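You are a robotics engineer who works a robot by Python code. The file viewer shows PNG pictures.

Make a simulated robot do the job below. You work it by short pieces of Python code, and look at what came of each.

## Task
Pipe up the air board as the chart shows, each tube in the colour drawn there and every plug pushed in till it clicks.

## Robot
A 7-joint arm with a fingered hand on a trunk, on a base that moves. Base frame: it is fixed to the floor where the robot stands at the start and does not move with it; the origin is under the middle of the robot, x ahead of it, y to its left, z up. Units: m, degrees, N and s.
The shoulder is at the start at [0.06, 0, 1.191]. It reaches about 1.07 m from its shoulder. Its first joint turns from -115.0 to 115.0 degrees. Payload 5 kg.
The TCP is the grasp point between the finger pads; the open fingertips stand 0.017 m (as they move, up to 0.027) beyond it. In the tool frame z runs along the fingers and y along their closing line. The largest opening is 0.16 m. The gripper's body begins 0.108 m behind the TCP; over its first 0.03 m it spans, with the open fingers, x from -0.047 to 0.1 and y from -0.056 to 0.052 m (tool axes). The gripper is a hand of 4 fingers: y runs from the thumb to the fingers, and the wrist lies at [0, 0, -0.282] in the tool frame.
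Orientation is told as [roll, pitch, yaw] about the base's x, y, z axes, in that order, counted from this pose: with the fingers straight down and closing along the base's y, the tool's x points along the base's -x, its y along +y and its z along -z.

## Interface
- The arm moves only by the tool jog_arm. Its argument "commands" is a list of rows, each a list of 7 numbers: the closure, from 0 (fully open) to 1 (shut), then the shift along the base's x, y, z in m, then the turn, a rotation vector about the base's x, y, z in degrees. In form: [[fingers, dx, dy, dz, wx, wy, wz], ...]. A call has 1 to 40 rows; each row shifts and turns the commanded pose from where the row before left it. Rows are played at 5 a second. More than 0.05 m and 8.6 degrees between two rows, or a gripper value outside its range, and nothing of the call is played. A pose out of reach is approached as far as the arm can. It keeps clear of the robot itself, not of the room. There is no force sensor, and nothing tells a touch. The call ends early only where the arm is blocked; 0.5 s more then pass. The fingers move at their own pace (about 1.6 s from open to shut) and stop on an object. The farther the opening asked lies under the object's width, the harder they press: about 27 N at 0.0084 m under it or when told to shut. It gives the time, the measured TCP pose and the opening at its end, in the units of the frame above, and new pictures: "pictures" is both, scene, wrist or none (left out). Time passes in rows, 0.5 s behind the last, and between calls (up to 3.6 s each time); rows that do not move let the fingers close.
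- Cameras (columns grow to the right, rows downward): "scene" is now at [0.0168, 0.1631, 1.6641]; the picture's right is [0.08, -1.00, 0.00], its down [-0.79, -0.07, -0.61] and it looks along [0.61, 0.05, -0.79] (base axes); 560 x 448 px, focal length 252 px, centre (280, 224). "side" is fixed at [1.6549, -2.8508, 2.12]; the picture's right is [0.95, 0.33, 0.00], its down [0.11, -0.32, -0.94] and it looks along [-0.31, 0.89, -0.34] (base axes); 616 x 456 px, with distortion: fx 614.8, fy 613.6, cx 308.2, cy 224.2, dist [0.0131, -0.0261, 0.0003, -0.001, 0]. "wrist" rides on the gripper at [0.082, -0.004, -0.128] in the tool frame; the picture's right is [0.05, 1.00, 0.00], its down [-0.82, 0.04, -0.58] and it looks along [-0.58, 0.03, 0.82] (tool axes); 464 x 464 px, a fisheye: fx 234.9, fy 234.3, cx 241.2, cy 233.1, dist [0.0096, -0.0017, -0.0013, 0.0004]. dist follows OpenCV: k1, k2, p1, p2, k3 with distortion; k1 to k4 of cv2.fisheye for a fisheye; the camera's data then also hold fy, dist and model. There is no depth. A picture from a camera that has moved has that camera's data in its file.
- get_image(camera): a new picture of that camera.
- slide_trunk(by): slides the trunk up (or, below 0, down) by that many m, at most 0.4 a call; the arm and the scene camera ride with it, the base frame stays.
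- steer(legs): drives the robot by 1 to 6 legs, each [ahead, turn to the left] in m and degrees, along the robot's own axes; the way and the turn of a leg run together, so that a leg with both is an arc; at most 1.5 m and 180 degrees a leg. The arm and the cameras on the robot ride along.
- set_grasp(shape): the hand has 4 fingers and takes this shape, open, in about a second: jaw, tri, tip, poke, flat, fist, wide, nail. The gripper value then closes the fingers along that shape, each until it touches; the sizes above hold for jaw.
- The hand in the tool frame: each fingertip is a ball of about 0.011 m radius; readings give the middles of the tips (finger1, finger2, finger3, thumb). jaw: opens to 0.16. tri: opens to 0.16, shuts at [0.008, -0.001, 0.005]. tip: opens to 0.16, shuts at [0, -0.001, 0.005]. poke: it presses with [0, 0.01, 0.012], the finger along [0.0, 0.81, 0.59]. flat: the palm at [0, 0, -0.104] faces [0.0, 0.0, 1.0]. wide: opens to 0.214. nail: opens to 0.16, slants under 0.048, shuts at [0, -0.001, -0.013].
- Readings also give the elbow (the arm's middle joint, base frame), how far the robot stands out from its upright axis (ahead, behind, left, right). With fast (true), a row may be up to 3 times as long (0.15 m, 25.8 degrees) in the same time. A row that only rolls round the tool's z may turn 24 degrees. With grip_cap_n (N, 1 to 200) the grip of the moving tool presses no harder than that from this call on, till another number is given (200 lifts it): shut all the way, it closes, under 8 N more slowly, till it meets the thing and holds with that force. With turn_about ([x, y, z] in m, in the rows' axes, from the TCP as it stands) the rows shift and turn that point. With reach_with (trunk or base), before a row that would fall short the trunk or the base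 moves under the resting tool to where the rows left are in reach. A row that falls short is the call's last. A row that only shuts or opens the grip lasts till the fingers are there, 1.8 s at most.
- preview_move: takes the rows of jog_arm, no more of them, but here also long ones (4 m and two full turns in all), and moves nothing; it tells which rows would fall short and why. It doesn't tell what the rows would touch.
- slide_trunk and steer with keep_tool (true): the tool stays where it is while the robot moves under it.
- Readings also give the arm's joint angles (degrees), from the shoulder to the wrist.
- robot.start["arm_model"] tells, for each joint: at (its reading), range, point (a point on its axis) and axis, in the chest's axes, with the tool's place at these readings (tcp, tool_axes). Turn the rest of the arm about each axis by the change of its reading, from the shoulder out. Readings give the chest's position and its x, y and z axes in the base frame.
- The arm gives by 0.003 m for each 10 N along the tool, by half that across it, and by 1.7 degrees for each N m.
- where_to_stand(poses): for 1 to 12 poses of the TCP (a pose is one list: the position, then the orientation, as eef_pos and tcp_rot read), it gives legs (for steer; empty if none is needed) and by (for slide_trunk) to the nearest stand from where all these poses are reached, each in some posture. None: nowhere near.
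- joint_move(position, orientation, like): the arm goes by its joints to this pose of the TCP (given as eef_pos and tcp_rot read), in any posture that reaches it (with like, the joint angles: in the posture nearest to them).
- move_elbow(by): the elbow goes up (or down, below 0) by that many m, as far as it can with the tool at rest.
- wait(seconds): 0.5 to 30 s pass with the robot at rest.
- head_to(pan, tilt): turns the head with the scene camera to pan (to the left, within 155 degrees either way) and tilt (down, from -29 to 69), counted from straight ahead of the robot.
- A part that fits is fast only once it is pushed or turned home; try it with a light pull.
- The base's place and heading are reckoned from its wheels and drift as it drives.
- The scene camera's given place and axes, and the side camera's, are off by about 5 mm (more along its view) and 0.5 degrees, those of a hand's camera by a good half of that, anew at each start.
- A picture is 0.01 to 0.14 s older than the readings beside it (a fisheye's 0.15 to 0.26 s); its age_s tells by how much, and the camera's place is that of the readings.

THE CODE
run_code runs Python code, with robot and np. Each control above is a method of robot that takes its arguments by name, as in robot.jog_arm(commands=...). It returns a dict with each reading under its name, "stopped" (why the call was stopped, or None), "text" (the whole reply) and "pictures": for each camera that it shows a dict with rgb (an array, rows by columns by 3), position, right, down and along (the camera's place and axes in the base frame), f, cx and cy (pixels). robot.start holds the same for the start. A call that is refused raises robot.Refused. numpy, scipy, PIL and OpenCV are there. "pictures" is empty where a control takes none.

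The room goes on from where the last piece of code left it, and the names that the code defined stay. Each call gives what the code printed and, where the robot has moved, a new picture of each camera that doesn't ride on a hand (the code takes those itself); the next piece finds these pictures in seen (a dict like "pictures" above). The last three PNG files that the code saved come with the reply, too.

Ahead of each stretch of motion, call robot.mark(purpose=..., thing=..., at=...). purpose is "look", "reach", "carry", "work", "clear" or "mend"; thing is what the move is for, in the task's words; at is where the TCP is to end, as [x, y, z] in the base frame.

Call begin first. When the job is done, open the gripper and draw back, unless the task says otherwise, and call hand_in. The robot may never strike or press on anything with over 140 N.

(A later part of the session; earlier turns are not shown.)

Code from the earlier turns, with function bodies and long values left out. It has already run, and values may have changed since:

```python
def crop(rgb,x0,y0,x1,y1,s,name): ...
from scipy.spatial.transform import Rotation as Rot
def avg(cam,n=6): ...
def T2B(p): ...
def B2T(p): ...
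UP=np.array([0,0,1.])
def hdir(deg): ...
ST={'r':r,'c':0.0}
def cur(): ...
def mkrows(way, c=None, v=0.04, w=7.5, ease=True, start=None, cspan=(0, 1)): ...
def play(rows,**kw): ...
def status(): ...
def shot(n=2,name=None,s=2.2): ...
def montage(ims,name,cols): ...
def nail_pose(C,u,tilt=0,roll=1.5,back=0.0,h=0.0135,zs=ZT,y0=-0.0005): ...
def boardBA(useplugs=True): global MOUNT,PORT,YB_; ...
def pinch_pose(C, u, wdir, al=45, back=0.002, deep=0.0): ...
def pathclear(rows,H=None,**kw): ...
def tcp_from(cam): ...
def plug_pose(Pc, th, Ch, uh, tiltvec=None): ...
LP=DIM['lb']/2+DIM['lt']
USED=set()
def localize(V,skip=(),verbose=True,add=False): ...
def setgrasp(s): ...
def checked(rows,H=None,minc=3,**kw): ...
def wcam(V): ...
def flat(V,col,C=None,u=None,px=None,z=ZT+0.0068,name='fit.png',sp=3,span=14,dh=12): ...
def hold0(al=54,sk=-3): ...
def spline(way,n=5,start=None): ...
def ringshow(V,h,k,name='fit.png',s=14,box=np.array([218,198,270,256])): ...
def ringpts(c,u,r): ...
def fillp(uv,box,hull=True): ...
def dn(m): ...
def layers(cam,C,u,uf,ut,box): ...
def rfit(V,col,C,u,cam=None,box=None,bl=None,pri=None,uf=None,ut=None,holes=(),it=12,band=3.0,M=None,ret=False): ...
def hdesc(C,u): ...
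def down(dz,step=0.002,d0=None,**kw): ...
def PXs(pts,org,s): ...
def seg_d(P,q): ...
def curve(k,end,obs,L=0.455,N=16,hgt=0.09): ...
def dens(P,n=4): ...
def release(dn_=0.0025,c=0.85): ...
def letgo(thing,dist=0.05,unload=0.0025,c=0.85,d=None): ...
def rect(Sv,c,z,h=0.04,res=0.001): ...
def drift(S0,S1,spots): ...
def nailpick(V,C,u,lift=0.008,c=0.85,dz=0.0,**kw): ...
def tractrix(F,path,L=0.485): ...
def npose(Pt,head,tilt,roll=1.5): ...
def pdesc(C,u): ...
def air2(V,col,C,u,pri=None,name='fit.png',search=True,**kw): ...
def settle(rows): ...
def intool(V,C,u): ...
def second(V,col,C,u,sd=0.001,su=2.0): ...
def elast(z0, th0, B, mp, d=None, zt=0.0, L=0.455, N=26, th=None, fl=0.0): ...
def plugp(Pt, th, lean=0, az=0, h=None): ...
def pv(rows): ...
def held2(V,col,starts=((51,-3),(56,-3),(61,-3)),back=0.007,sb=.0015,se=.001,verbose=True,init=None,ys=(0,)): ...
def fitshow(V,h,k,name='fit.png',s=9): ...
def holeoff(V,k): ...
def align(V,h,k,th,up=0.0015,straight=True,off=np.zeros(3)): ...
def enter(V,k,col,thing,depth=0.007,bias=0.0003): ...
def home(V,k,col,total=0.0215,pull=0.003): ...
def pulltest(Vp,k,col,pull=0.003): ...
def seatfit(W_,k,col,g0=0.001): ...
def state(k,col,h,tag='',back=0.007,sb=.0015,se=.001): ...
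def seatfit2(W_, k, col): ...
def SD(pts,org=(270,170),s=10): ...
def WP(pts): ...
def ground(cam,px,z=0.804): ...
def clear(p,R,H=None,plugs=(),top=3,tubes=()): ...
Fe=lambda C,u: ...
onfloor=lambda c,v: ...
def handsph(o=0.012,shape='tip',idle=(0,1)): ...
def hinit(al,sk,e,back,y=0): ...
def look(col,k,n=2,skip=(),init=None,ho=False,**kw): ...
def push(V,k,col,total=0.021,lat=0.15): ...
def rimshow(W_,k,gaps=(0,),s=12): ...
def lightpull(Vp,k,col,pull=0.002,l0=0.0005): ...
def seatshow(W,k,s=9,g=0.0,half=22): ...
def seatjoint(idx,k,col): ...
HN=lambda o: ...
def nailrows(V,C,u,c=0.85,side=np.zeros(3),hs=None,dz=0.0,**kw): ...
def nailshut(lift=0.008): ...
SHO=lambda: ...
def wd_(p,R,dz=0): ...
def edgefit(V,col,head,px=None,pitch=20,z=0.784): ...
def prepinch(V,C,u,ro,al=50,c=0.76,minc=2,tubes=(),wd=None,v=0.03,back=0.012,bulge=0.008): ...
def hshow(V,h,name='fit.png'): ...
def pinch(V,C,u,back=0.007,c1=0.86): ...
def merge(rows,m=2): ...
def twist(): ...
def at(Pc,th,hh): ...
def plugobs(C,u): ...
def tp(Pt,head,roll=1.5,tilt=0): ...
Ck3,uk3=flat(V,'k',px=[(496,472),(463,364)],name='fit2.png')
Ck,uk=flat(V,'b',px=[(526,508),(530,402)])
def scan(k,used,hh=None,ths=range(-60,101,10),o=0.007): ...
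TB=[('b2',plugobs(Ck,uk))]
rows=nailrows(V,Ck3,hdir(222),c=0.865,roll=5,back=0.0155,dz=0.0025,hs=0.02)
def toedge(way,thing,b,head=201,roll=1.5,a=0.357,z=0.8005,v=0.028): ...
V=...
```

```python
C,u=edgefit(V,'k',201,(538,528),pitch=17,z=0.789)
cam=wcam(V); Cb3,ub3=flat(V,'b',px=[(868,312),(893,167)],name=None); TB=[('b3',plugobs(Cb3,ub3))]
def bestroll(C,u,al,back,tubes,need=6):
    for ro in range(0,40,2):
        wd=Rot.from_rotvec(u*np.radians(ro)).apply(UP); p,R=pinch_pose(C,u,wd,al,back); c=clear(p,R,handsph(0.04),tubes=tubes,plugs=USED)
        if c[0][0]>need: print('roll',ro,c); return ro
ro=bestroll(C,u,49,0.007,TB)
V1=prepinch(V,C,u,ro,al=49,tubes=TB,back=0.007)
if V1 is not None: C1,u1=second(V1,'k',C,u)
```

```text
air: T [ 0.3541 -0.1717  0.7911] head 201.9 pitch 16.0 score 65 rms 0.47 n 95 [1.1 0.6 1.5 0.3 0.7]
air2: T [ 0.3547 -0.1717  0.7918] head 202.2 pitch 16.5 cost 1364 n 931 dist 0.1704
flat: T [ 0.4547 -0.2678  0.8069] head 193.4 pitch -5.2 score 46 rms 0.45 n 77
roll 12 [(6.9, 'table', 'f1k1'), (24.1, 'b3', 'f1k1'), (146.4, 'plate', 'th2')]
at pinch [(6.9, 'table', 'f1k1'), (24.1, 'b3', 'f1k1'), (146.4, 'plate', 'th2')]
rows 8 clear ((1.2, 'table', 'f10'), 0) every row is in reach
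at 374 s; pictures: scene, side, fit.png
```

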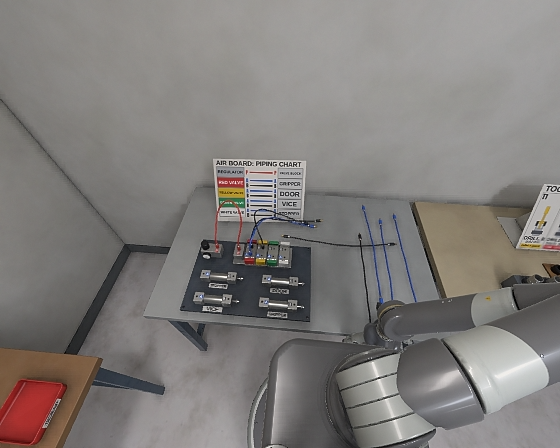

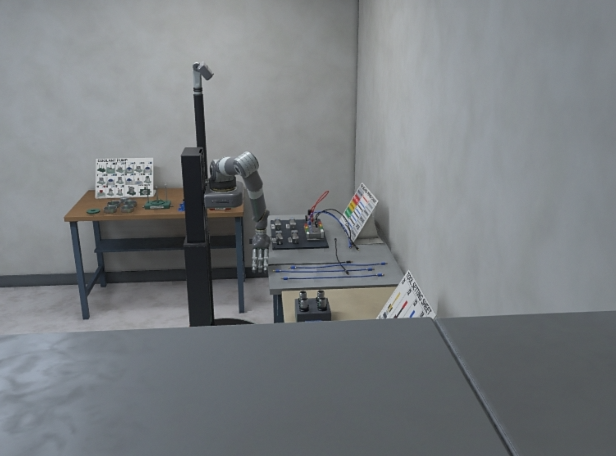

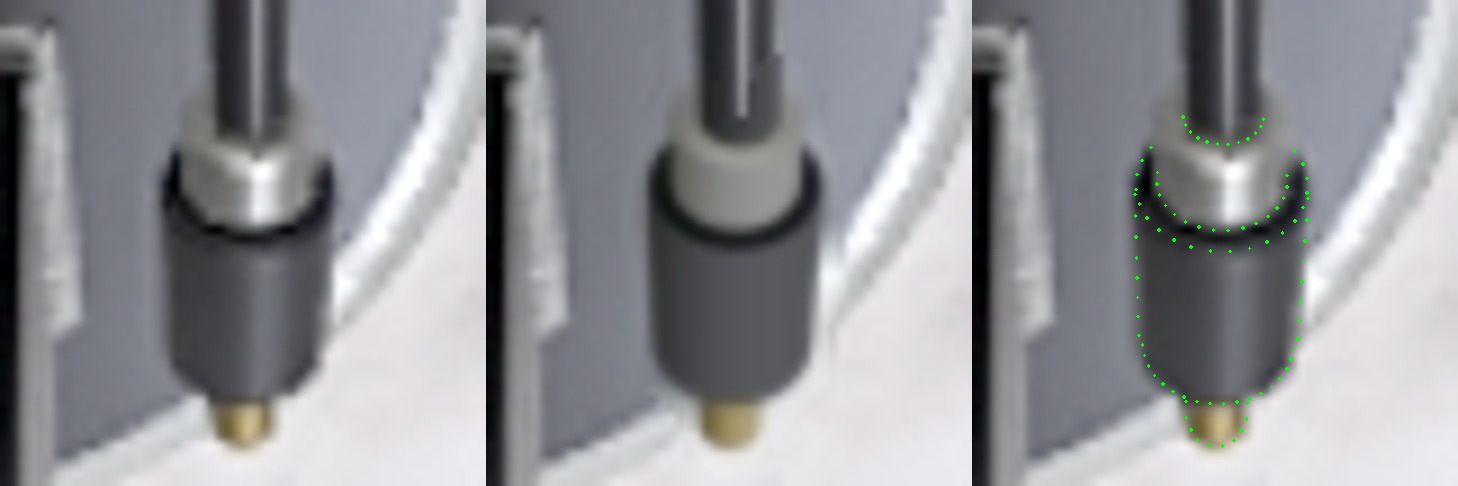

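```python
V1=prepinch(V,C,u,13,al=49,tubes=TB,back=0.007,minc=0.5)
if V1 is not None: C1,u1=second(V1,'k',C,u)
```

```text
at pinch [(8.3, 'table', 'f1k1'), (24.8, 'b3', 'f1k1'), (145.7, 'plate', 'th2')]
rows 8 clear ((1.3, 'table', 'f10'), 0) every row is in reach
t 376.0 tcp [ 0.4027 -0.0162  0.7982] T [ 0.3644 -0.1723  0.7982] rot [13.4, -23.4, -166.9] open 0.051 | meas-cmd mm [ 0.9 -0.6 -0.4] deg [-0.   -0.26  0.39] q [47.4, 68.5, 23.9, 127.8, 107.9, -51.5, -12.9]
in tool: alpha 49.3 skew 0.1 | e -0.2 back 7.6 y 1.5
air: T [ 0.355  -0.171   0.7912] head 201.7 pitch 15.6 score 58 rms 0.52 n 86 [0.2 0.1 0.2 0.4 0.4]
air2: T [ 0.3553 -0.171   0.7914] head 202.5 pitch 16.2 cost 821 n 665 dist 0.1633
in tool: alpha 49.4 skew 0.5 | e 0.2 back 7.2 y 0.6
air2: T [ 0.3551 -0.1711  0.7912] head 202.5 pitch 16.2 cost 822 n 662 dist 0.1636
in tool: alpha 49.4 skew 0.5 | e 0.3 back 7.4 y 0.6
at 376 s; pictures: scene, side, w.png, fit.png
```

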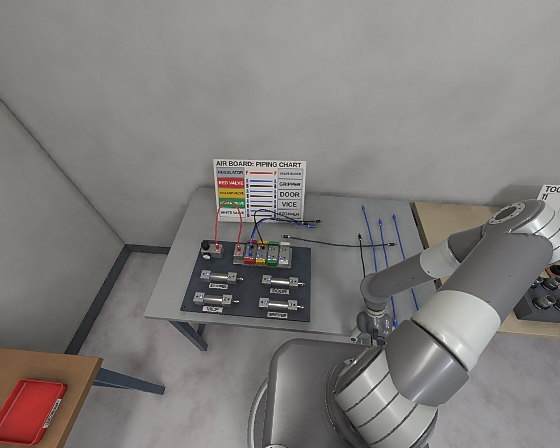

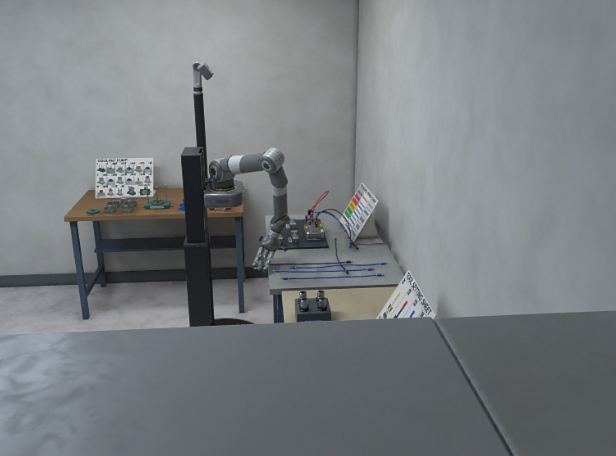

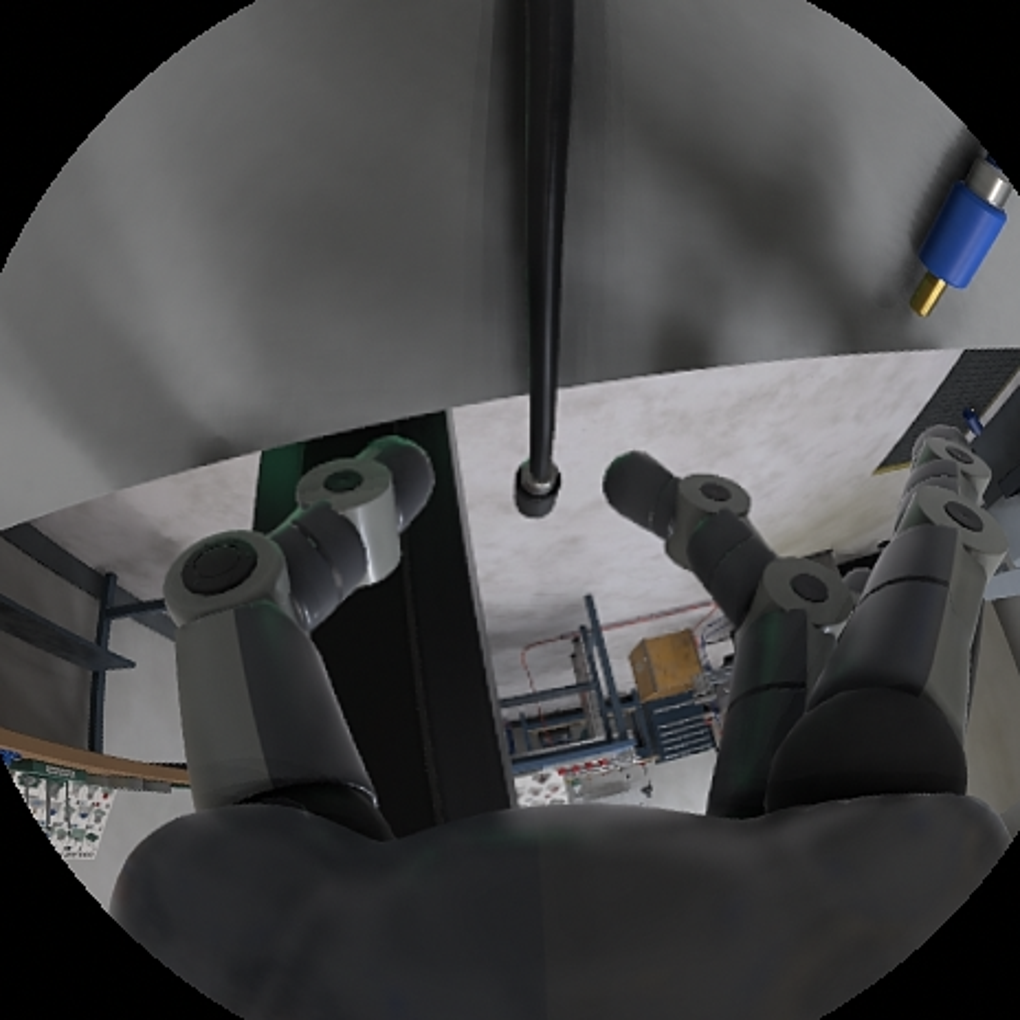

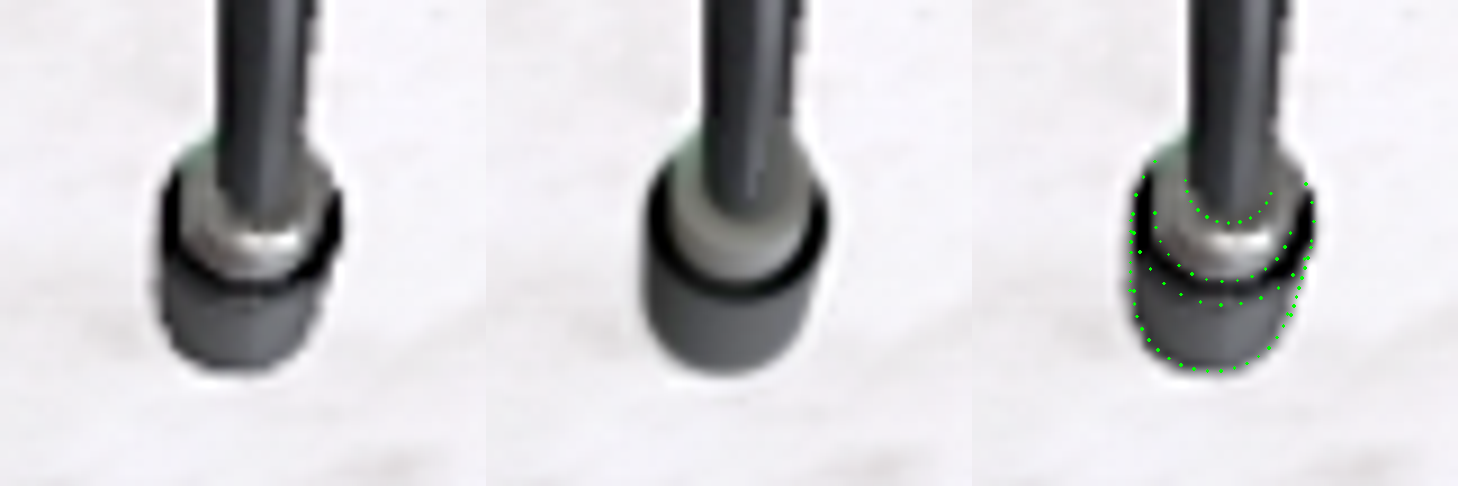

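```python
pinch(V1,C1,u1,back=0.007)
V=shot(1); HP=dict(back=0.0075,sb=.0012,se=.0012)
h=held2(V,'k',init=hinit(50,-1,0,7.5),**HP)
t=np.array(ST['r']['fingertips'])
if np.linalg.norm(t[1]-t[3])>0.029:
    hp=hinit(51,-2,0,7.5)
    wayA=[plugp([0.385,-0.172,0.875],-12,70,0,hp),plugp([0.52,-0.172,1.04],-6,60,0,hp),plugp([0.645,-0.168,1.14],2,42,0,hp),plugp([0.715,-0.16,1.215],8,28,0,hp)]
    rowsA=settle(mkrows(spline(wayA),v=0.042,w=7))
    if checked(rowsA,plugs=USED,minc=1):
        robot.mark(purpose='carry',thing='black tube plug to green valve B',at=[float(x) for x in plug_pose(PORT['GB']+UP*(LP+.01),12,*hp)[0]])
        play(rowsA); status(); V=shot(1,'w.png')
        Sd=avg('side',1); crop(Sd['rgb'],260,140,400,290,7,'sd.png')
```

```text
t 378.1 tcp [ 0.4027 -0.0162  0.7982] T [ 0.3644 -0.1723  0.7982] rot [13.4, -23.4, -166.9] open 0.0159 | meas-cmd mm [ 0.9  0.2 -0.1] deg [-0.   -0.26  0.39] q [47.4, 68.5, 23.9, 127.9, 107.8, -51.5, -12.9]
pad distance 30.1
   alpha 52.7 skew -7.6 e 0.5 back 7.7 y -1.6 tip [-24.8  -6.3  23.6] cost 649 412
rows 16 clear ((15.2, 'table', 'f10'), 0) every row is in reach
t 381.8 tcp [0.7227 0.1319 1.2246] T [ 0.7168 -0.161   1.2246] rot [-2.9, 23.3, -148.7] open 0.0158 | meas-cmd mm [-0.2 -0.1 -0.7] deg [-0.09  0.02  0.01] q [85.1, 43.1, 85.7, 111.9, 147.8, -55.7, -66.2]
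at 383 s; pictures: scene, side, w.png, sd.png
```

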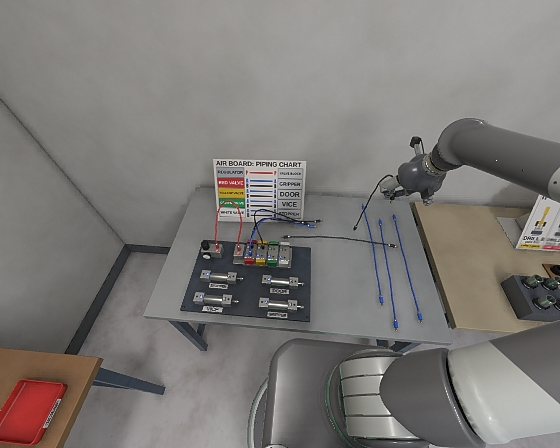

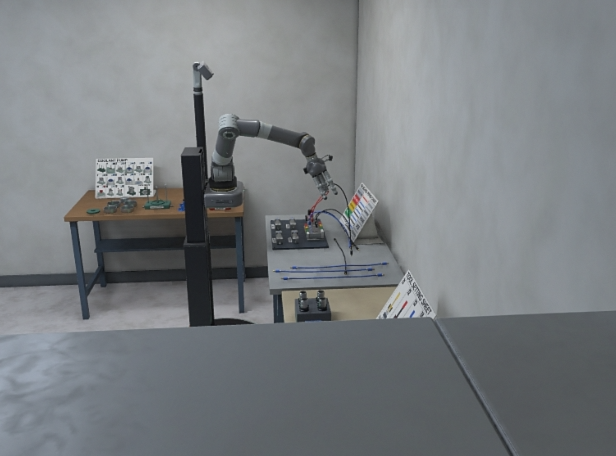

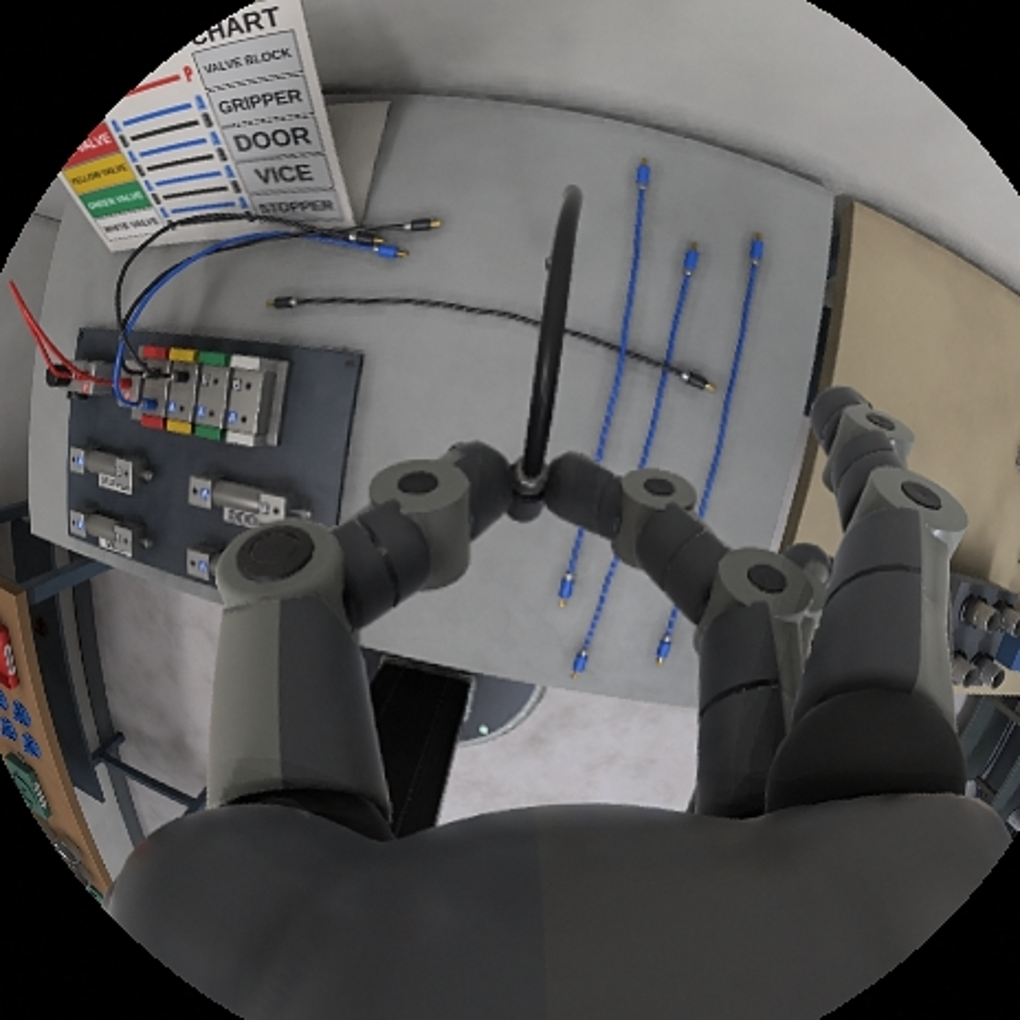

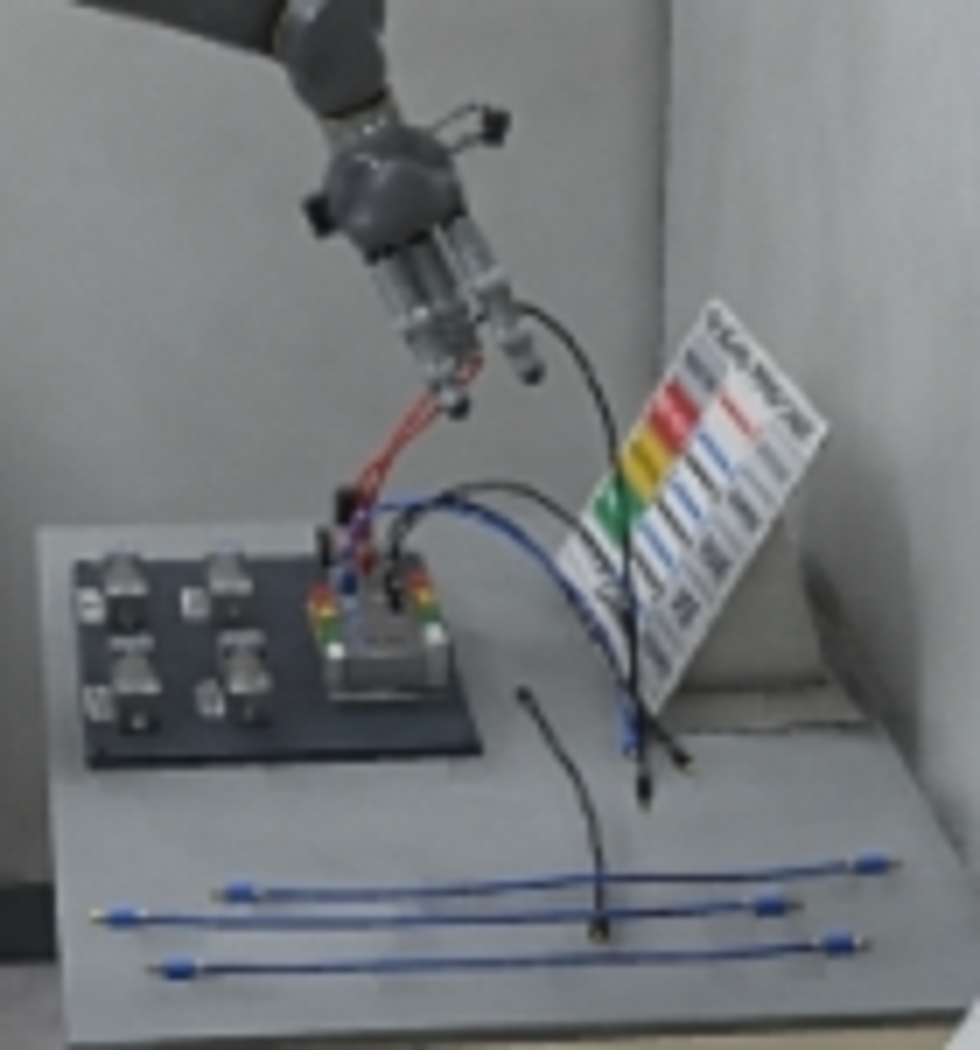

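```python
print(V['tips'][[1,3]])
for ini in (hinit(52,-6,0,7.5,-1.5),hinit(56,-3,0,7.5,-2.5)): h=held2(V,'k',init=ini,**HP)
hshow(V,h,'fit0.png'); hp=hinit(54,-6,0,7.5,-1.5); TH=14
wayB=[plugp([0.72,-0.15,1.16],9,25,-5,hp),plugp([0.69,-0.03,1.085],10,18,-30,hp),plugp([0.665,0.09,1.0],12,10,-45,hp),plugp([0.68,0.18,0.93],TH,3,-50,hp),plug_pose(PORT['GB']+UP*(LP+0.011)+T2B([-0.002,-0.002,0]),TH,*hp)]
rowsB=settle(mkrows(spline(wayB),v=0.036,w=7.5))
if checked(rowsB,plugs=USED):
    play(rowsB); status(); V,h=look('k','GB',init=h)
    Sd=avg('side',1); crop(Sd['rgb'],260,170,400,290,8,'sd.png')
```

```text
[[ 0.0001  0.0111  0.0039]
 [-0.0001 -0.0189  0.0018]]
   alpha 53.8 skew -7.8 e 0.3 back 7.2 y -1.6 tip [-24.9  -6.4  22.6] cost 575 449
   alpha 53.2 skew -2.8 e 0.5 back 8.0 y -2.9 tip [-25.5  -5.   23.7] cost 427 510
rows 17 clear ((19.1, 'plug YB', 'th0'), 15) every row is in reach
t 390.6 tcp [0.5655 0.4727 0.9013] T [0.7052 0.2142 0.9013] rot [10.5, 53.7, -130.5] open 0.016 | meas-cmd mm [-0.1  0.4 -1.4] deg [-0.04 -0.25 -0.32] q [35.3, 99.9, 57.2, 125.9, 30.5, -89.1, 31.8]
loc {'GA': [0.1, -0.1], 'WA': [-0.1, 0.1], 'stB': [0.0, 0.0]} dv [ 1.01 -0.89 -0.17 -0.01 -0.08  0.06]
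   alpha 54.0 skew -2.2 e 0.6 back 7.4 y -2.8 tip [-25.3  -4.5  23.1] cost 454 468
tip-hole (a,b,z) mm [-0.6 -2.9  9.5] lean (a,b) deg [ 1.4 -3.7]
tcp(vis)-cmd mm [ 0.5 -0.2 -1.6]
at 391 s; pictures: scene, side, w.png, fit.png, sd.png
```

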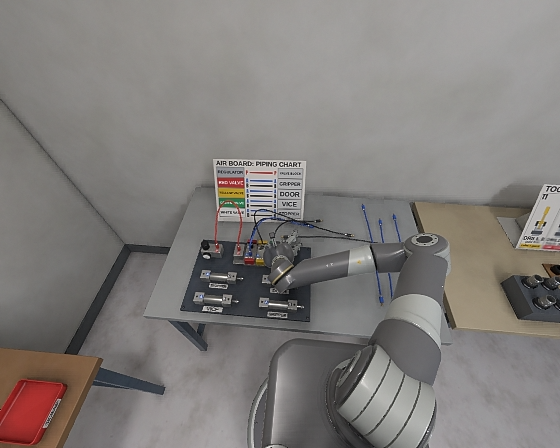

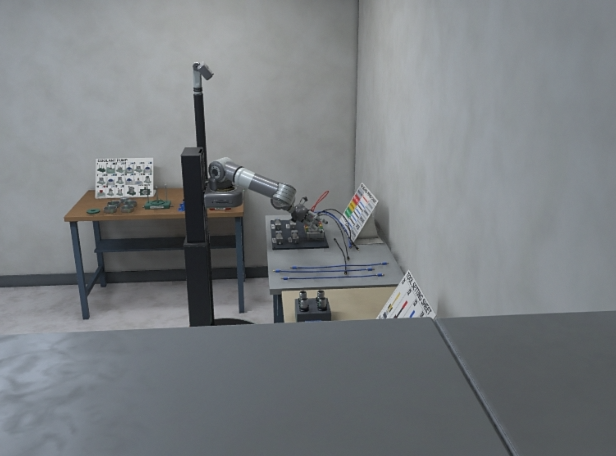

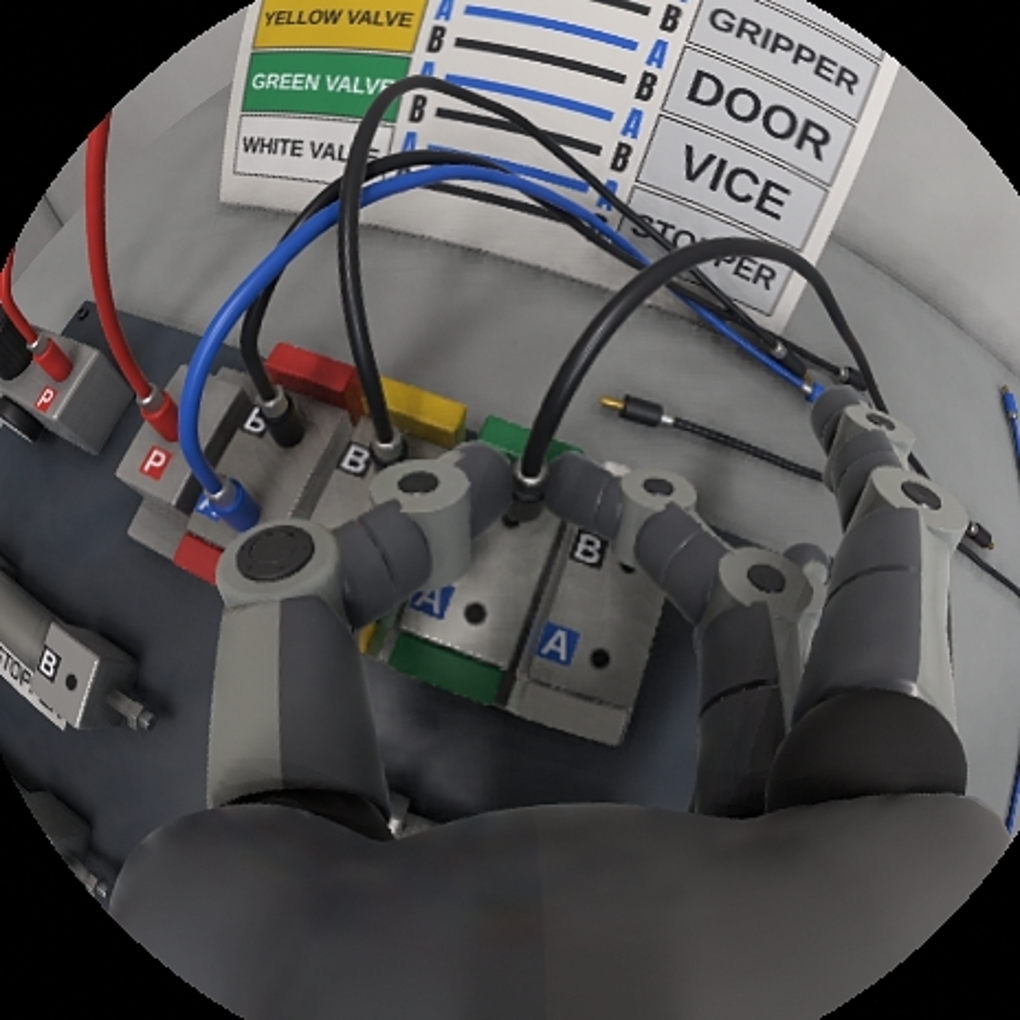

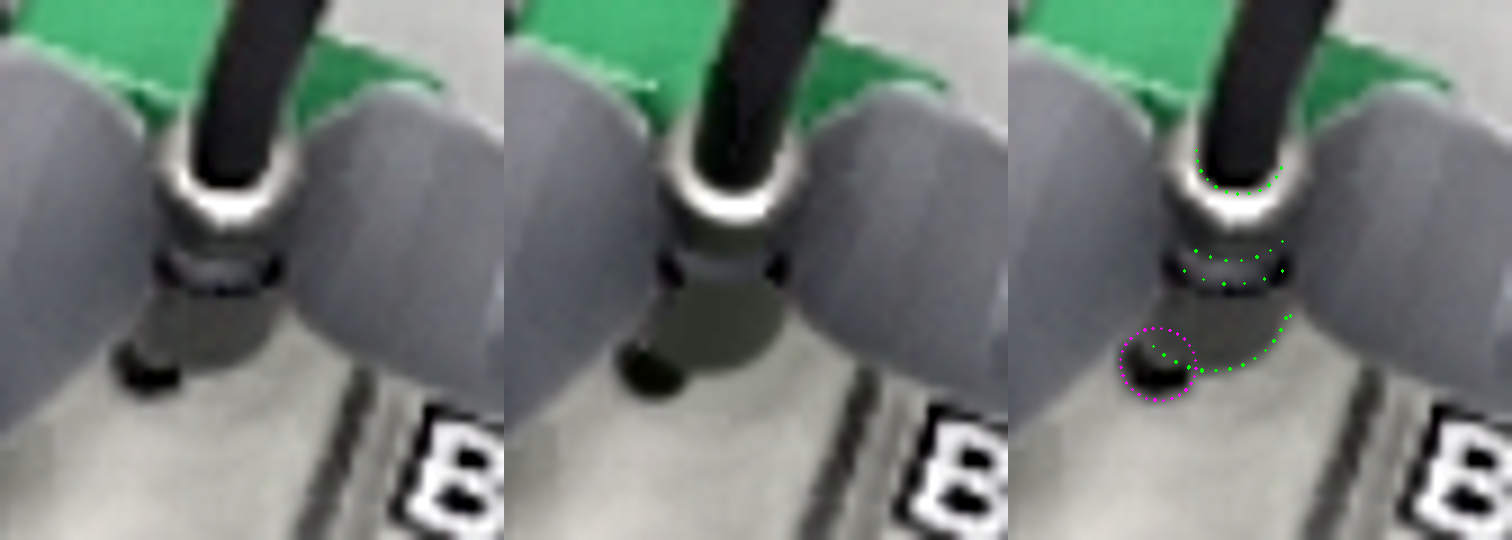

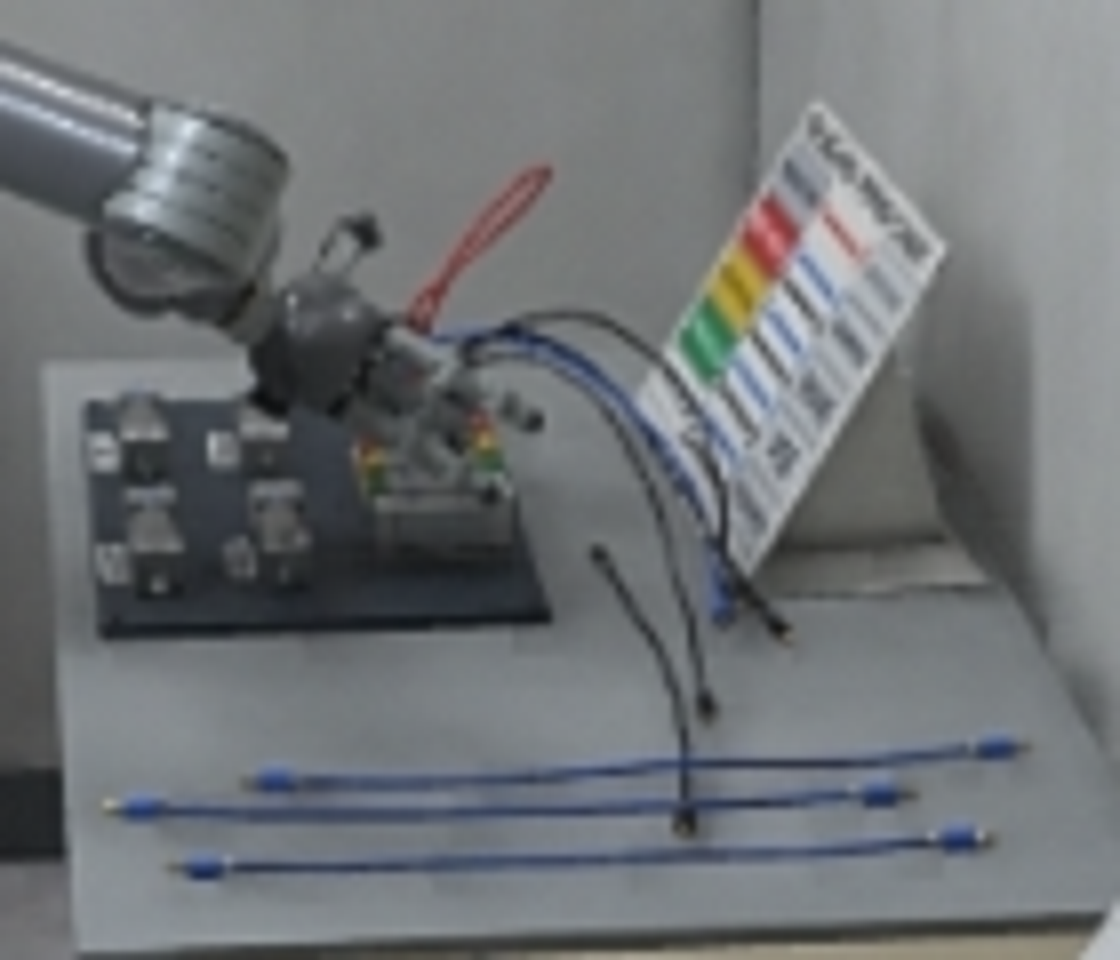

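```python
w_=hdir(203+TH)
pe,Re=plug_pose(PORT['GB']+UP*0.0109,TH,*h); print(clear(pe,Re,handsph(0.008),plugs=USED,top=4))
align(V,h,'GB',TH,up=0.002,off=w_*0.0006)
V,h=look('k','GB',init=h,ho=True)
```

```text
[(2.2, 'rcaps', 'f2n'), (2.4, 'valves', 'thn'), (13.9, 'plug YB', 'th0'), (18.6, 'fcaps', 'f3k2')]
t 391.4 tcp [0.5649 0.4726 0.8942] T [0.7047 0.2143 0.8942] rot [3.7, 53.9, -138.3] open 0.016 | meas-cmd mm [-1.  -0.5 -0.8] deg [-0.04 -0.22 -0.08] q [36.2, 101.7, 57.4, 125.0, 29.4, -87.9, 34.3]
loc {'GA': [0.1, -0.0], 'WA': [-0.1, 0.1], 'stB': [-0.0, -0.0]} dv [ 0.35  0.01 -0.08 -0.01 -0.01 -0.11]
   alpha 54.2 skew -2.6 e 0.6 back 7.4 y -2.7 tip [-25.3  -4.6  22.9] cost 344 483
tip-hole (a,b,z) mm [-0.7 -0.4  2.5] lean (a,b) deg [-0.2  0.4]
hole shift px [-0.11  0.34] mm [-0.3 -0.   0. ] gain 5
tcp(vis)-cmd mm [ 0.4 -0.6 -1.2]
at 391 s; pictures: scene, side, w.png, fit.png
```

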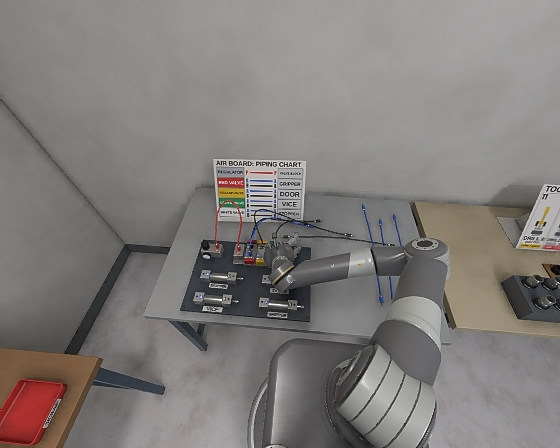

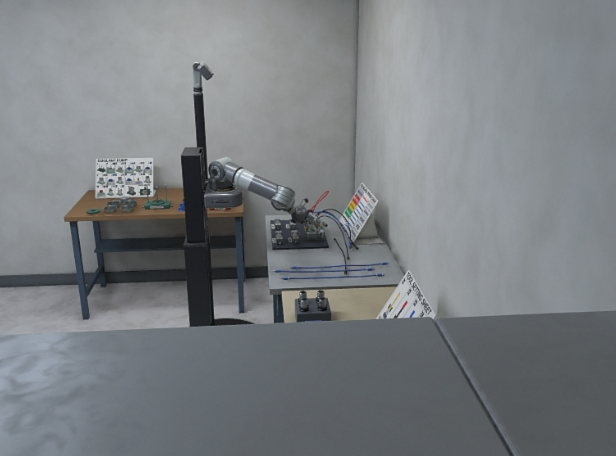

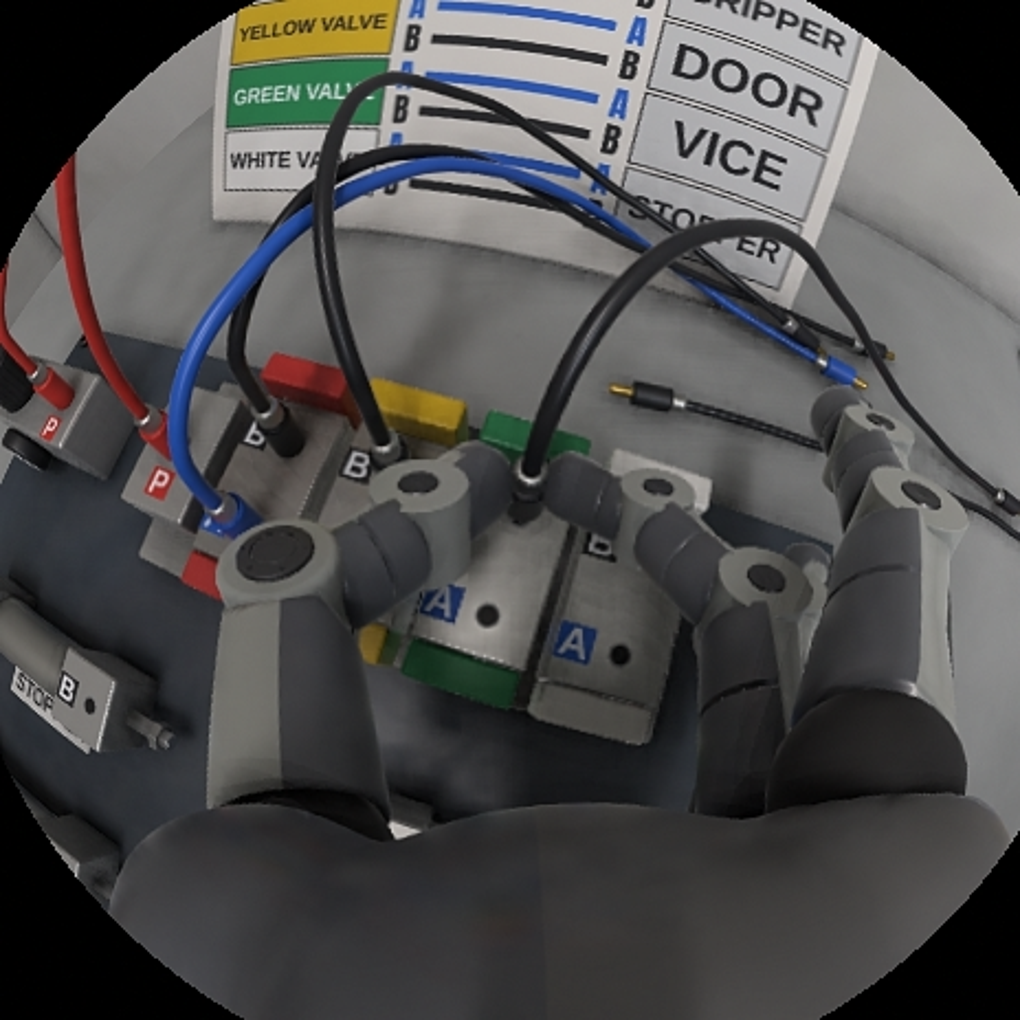

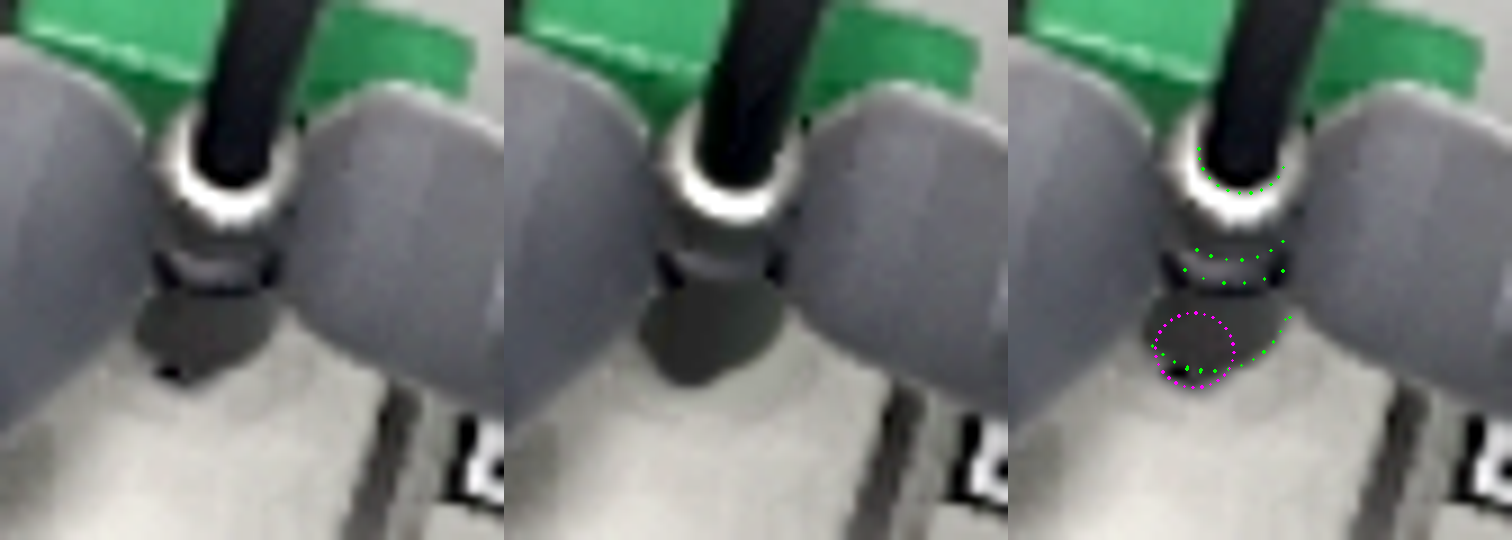

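```python
def wtw():
    p,R=cur(); Rc=ST['cmd'][1]; w=-Rc[:,2]*[1,1,0]; w/=np.linalg.norm(w); return np.round(np.array([w,np.cross(UP,w),UP])@np.degrees(Rot.from_matrix(R@Rc.T).as_rotvec()),2)
def lagv(V): return (tcp_from(V['cam'])[0]-ST['cmd'][0])[2]-ST['lag0']
def seat(V,k,col,thing,bias=0.0007,total=0.023):
    ST['l0']=cur()[0][2]-ST['cmd'][0][2]; print('twist',wtw())
    V1,h=enter(V,k,col,thing,bias=bias); lag=(lagv(V1)+cur()[0][2]-ST['cmd'][0][2]-ST['l0'])/2; print('ENTER lag %.1f'%(lag*1e3),'twist',wtw())
    if lag>0.0036: print('NOT IN'); return V1,h
    Vp,h=push(V1,k,col,total=total); print('enc lag %.1f'%((cur()[0][2]-ST['cmd'][0][2]-ST['l0'])*1e3),'twist',wtw(),clear(*tcp_from(Vp['cam']),handsph(0.007),plugs=USED,top=2))
    return Vp,h
Vp,h=seat(V,'GB','k','black tube plug into green valve B')
```

```text
twist [ 0.16  0.15 -0.08]
t 393.0 tcp [0.5676 0.4726 0.8858] T [0.7071 0.2133 0.8858] rot [3.9, 53.9, -138.2] open 0.0161 | meas-cmd mm [ 2.  -0.7  0.3] deg [-0.12 -0.29 -0.14] q [36.0, 102.3, 56.6, 124.2, 28.2, -87.5, 34.6]
loc {'GA': [0.1, 0.0], 'WA': [-0.0, -0.0], 'stB': [-0.1, 0.0]} dv [ 0.15 -0.13  0.9   0.01  0.09  0.02]
   alpha 53.4 skew -3.0 e 0.7 back 7.6 y -2.8 tip [-25.   -4.9  23.5] cost 314 479
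tip-hole (a,b,z) mm [-0.4  0.1 -5.7] lean (a,b) deg [0.5 0.9]
tcp(vis)-cmd mm [ 0.5 -0.8  0.3]
ENTER lag 1.3 twist [ 0.28  0.16 -0.14]
t 394.4 tcp [0.5667 0.4728 0.8775] T [0.7064 0.2138 0.8775] rot [3.9, 54.7, -138.0] open 0.0162 | meas-cmd mm [ 1.1 -0.5  8. ] deg [ 0.41 -0.89  0.06] q [35.6, 103.1, 55.5, 123.0, 26.1, -87.1, 35.3]
loc {'GA': [0.1, 0.1], 'WA': [-0.0, -0.1], 'stB': [-0.1, 0.0]} dv [ 0.14 -0.64  0.68  0.03  0.07  0.04]
   alpha 55.3 skew -3.1 e 0.9 back 7.8 y -2.6 tip [-25.7  -4.8  23. ] cost 372 480
tip-hole (a,b,z) mm [ -0.3   0.3 -14.7] lean (a,b) deg [-0.8  0.6]
tcp(vis)-cmd mm [ 1.1 -0.3  7.5]
PUSH depth -14.7 lag 8.7
enc lag 8.8 twist [0.21 0.96 0.06] [(1.5, 'rcaps', 'f2n'), (1.7, 'valves', 'thn')]
at 394 s; pictures: scene, side, w.png, fit.png
```

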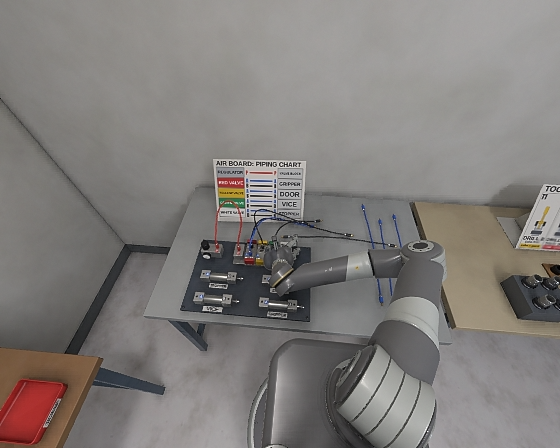

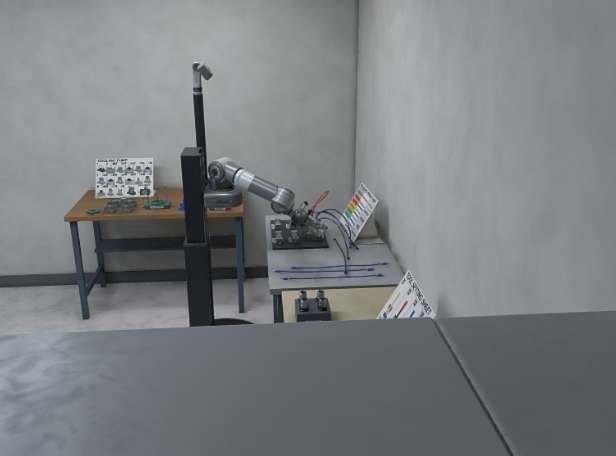

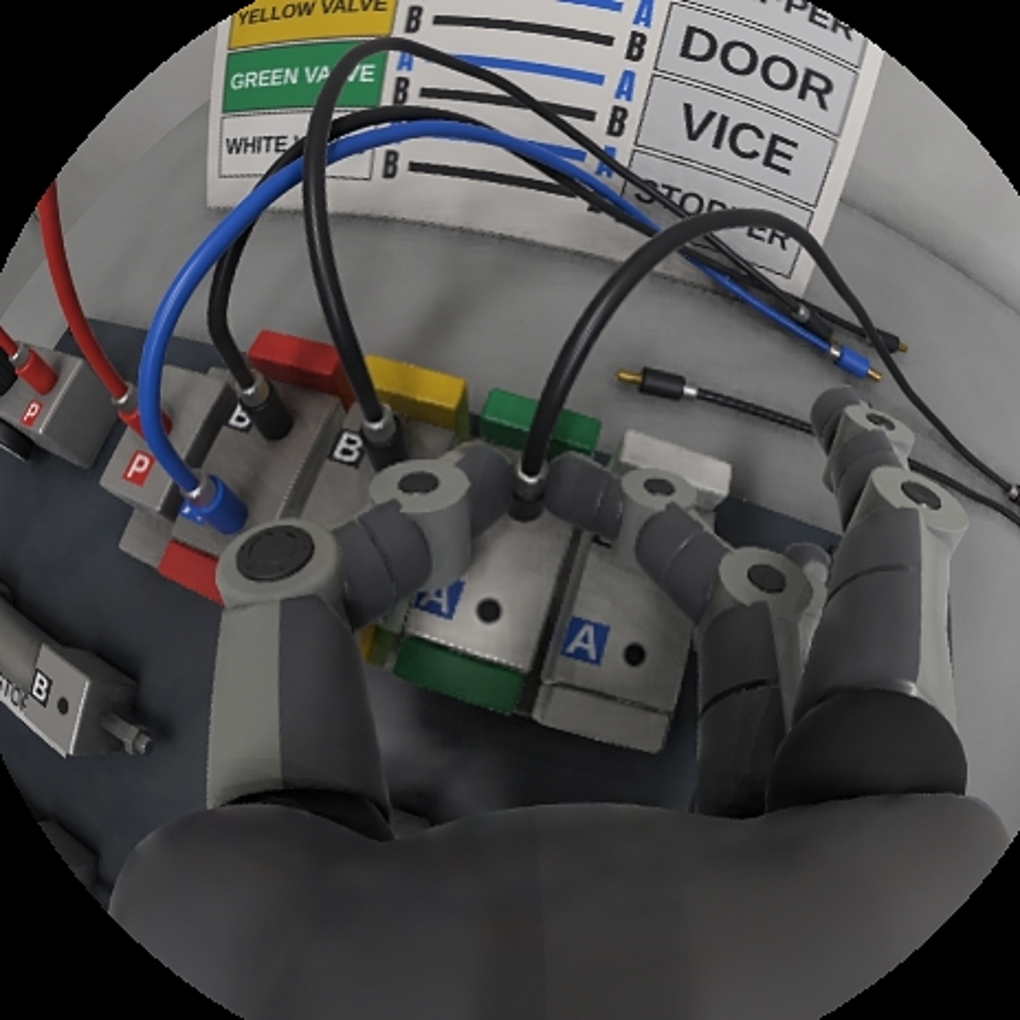

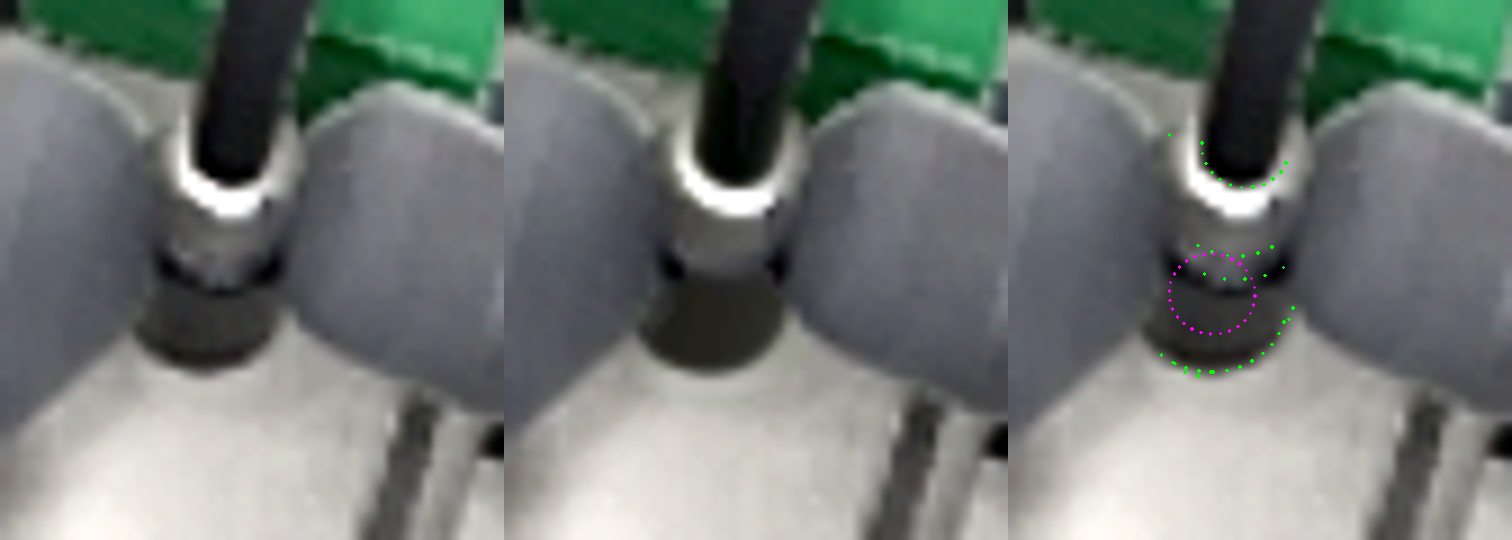

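```python
def finish(Vp,k,col,thing,pull=0.0028,dist=0.06,c=0.87,up=0.004,others=(),d=None):
    z0=cur()[0][2]; lag=z0-ST['cmd'][0][2]-ST['l0']
    play([[1,0,0,(lag+pull)*f,0,0,0] for f in (.45,.35,.2)]); V2=shot(1); localize(V2,skip=(k,),verbose=False)
    rise=(cur()[0][2]-z0,(tcp_from(V2['cam'])[0]-tcp_from(Vp['cam'])[0])[2]); print('PULL rise enc %.1f vis %.1f lag %.1f'%(rise[0]*1e3,rise[1]*1e3,(cur()[0][2]-ST['cmd'][0][2]-ST['l0'])*1e3))
    if np.mean(rise)>0.0026: print('CAME UP?'); return V2
    USED.add(k); p,R=ST['cmd']; d=-R[:,2]*dist+UP*up if d is None else d
    rows=settle([[c,0,0,0,0,0,0]]+[[c]+list(map(float,d*f))+[0,0,0] for f in (.15,.3,.35,.2)])
    print(pathclear(rows[2:],H=handsph(0.016),plugs=USED),pv(rows))
    robot.mark(purpose='clear',thing=thing,at=[float(x) for x in p+d]); play(rows); status()
    W_=shot(3,'w.png'); localize(W_); ks=[(k,col)]+list(others)
    for k_,c_ in ks: seatfit2(W_,k_,c_)
    montage([seatshow(W_,k_,s=9,half=20) for k_,_ in ks],'seat.png',len(ks)); return W_
W_=finish(Vp,'GB','k','black tube plug in green valve B',others=[('YB','k'),('RB','k')])
```

```text
PULL rise enc 0.7 vis 0.7 lag -2.1
((7.3, 'plug GB', 'th0'), 0) every row is in reach
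t 397.2 tcp [0.5276 0.4441 0.9198] T [0.6592 0.2026 0.9198] rot [3.8, 53.9, -138.2] open 0.0211 | meas-cmd mm [ 0.5  0.2 -0.7] deg [-0.08 -0.26 -0.06] q [39.9, 102.2, 56.9, 134.1, 31.4, -96.2, 36.2]
loc {'WA': [0.0, 0.0], 'stB': [-0.1, -0.0]} dv [-0.88 -1.02  0.84  0.1   0.04 -0.04]
GB gap -0.8 lean [ 1.2 -0.3] cost 380
YB gap -0.2 lean [2.3 1.1] cost 403
RB gap -1.0 lean [1.5 0.4] cost 524
at 397 s; pictures: scene, side, w.png, seat.png
```

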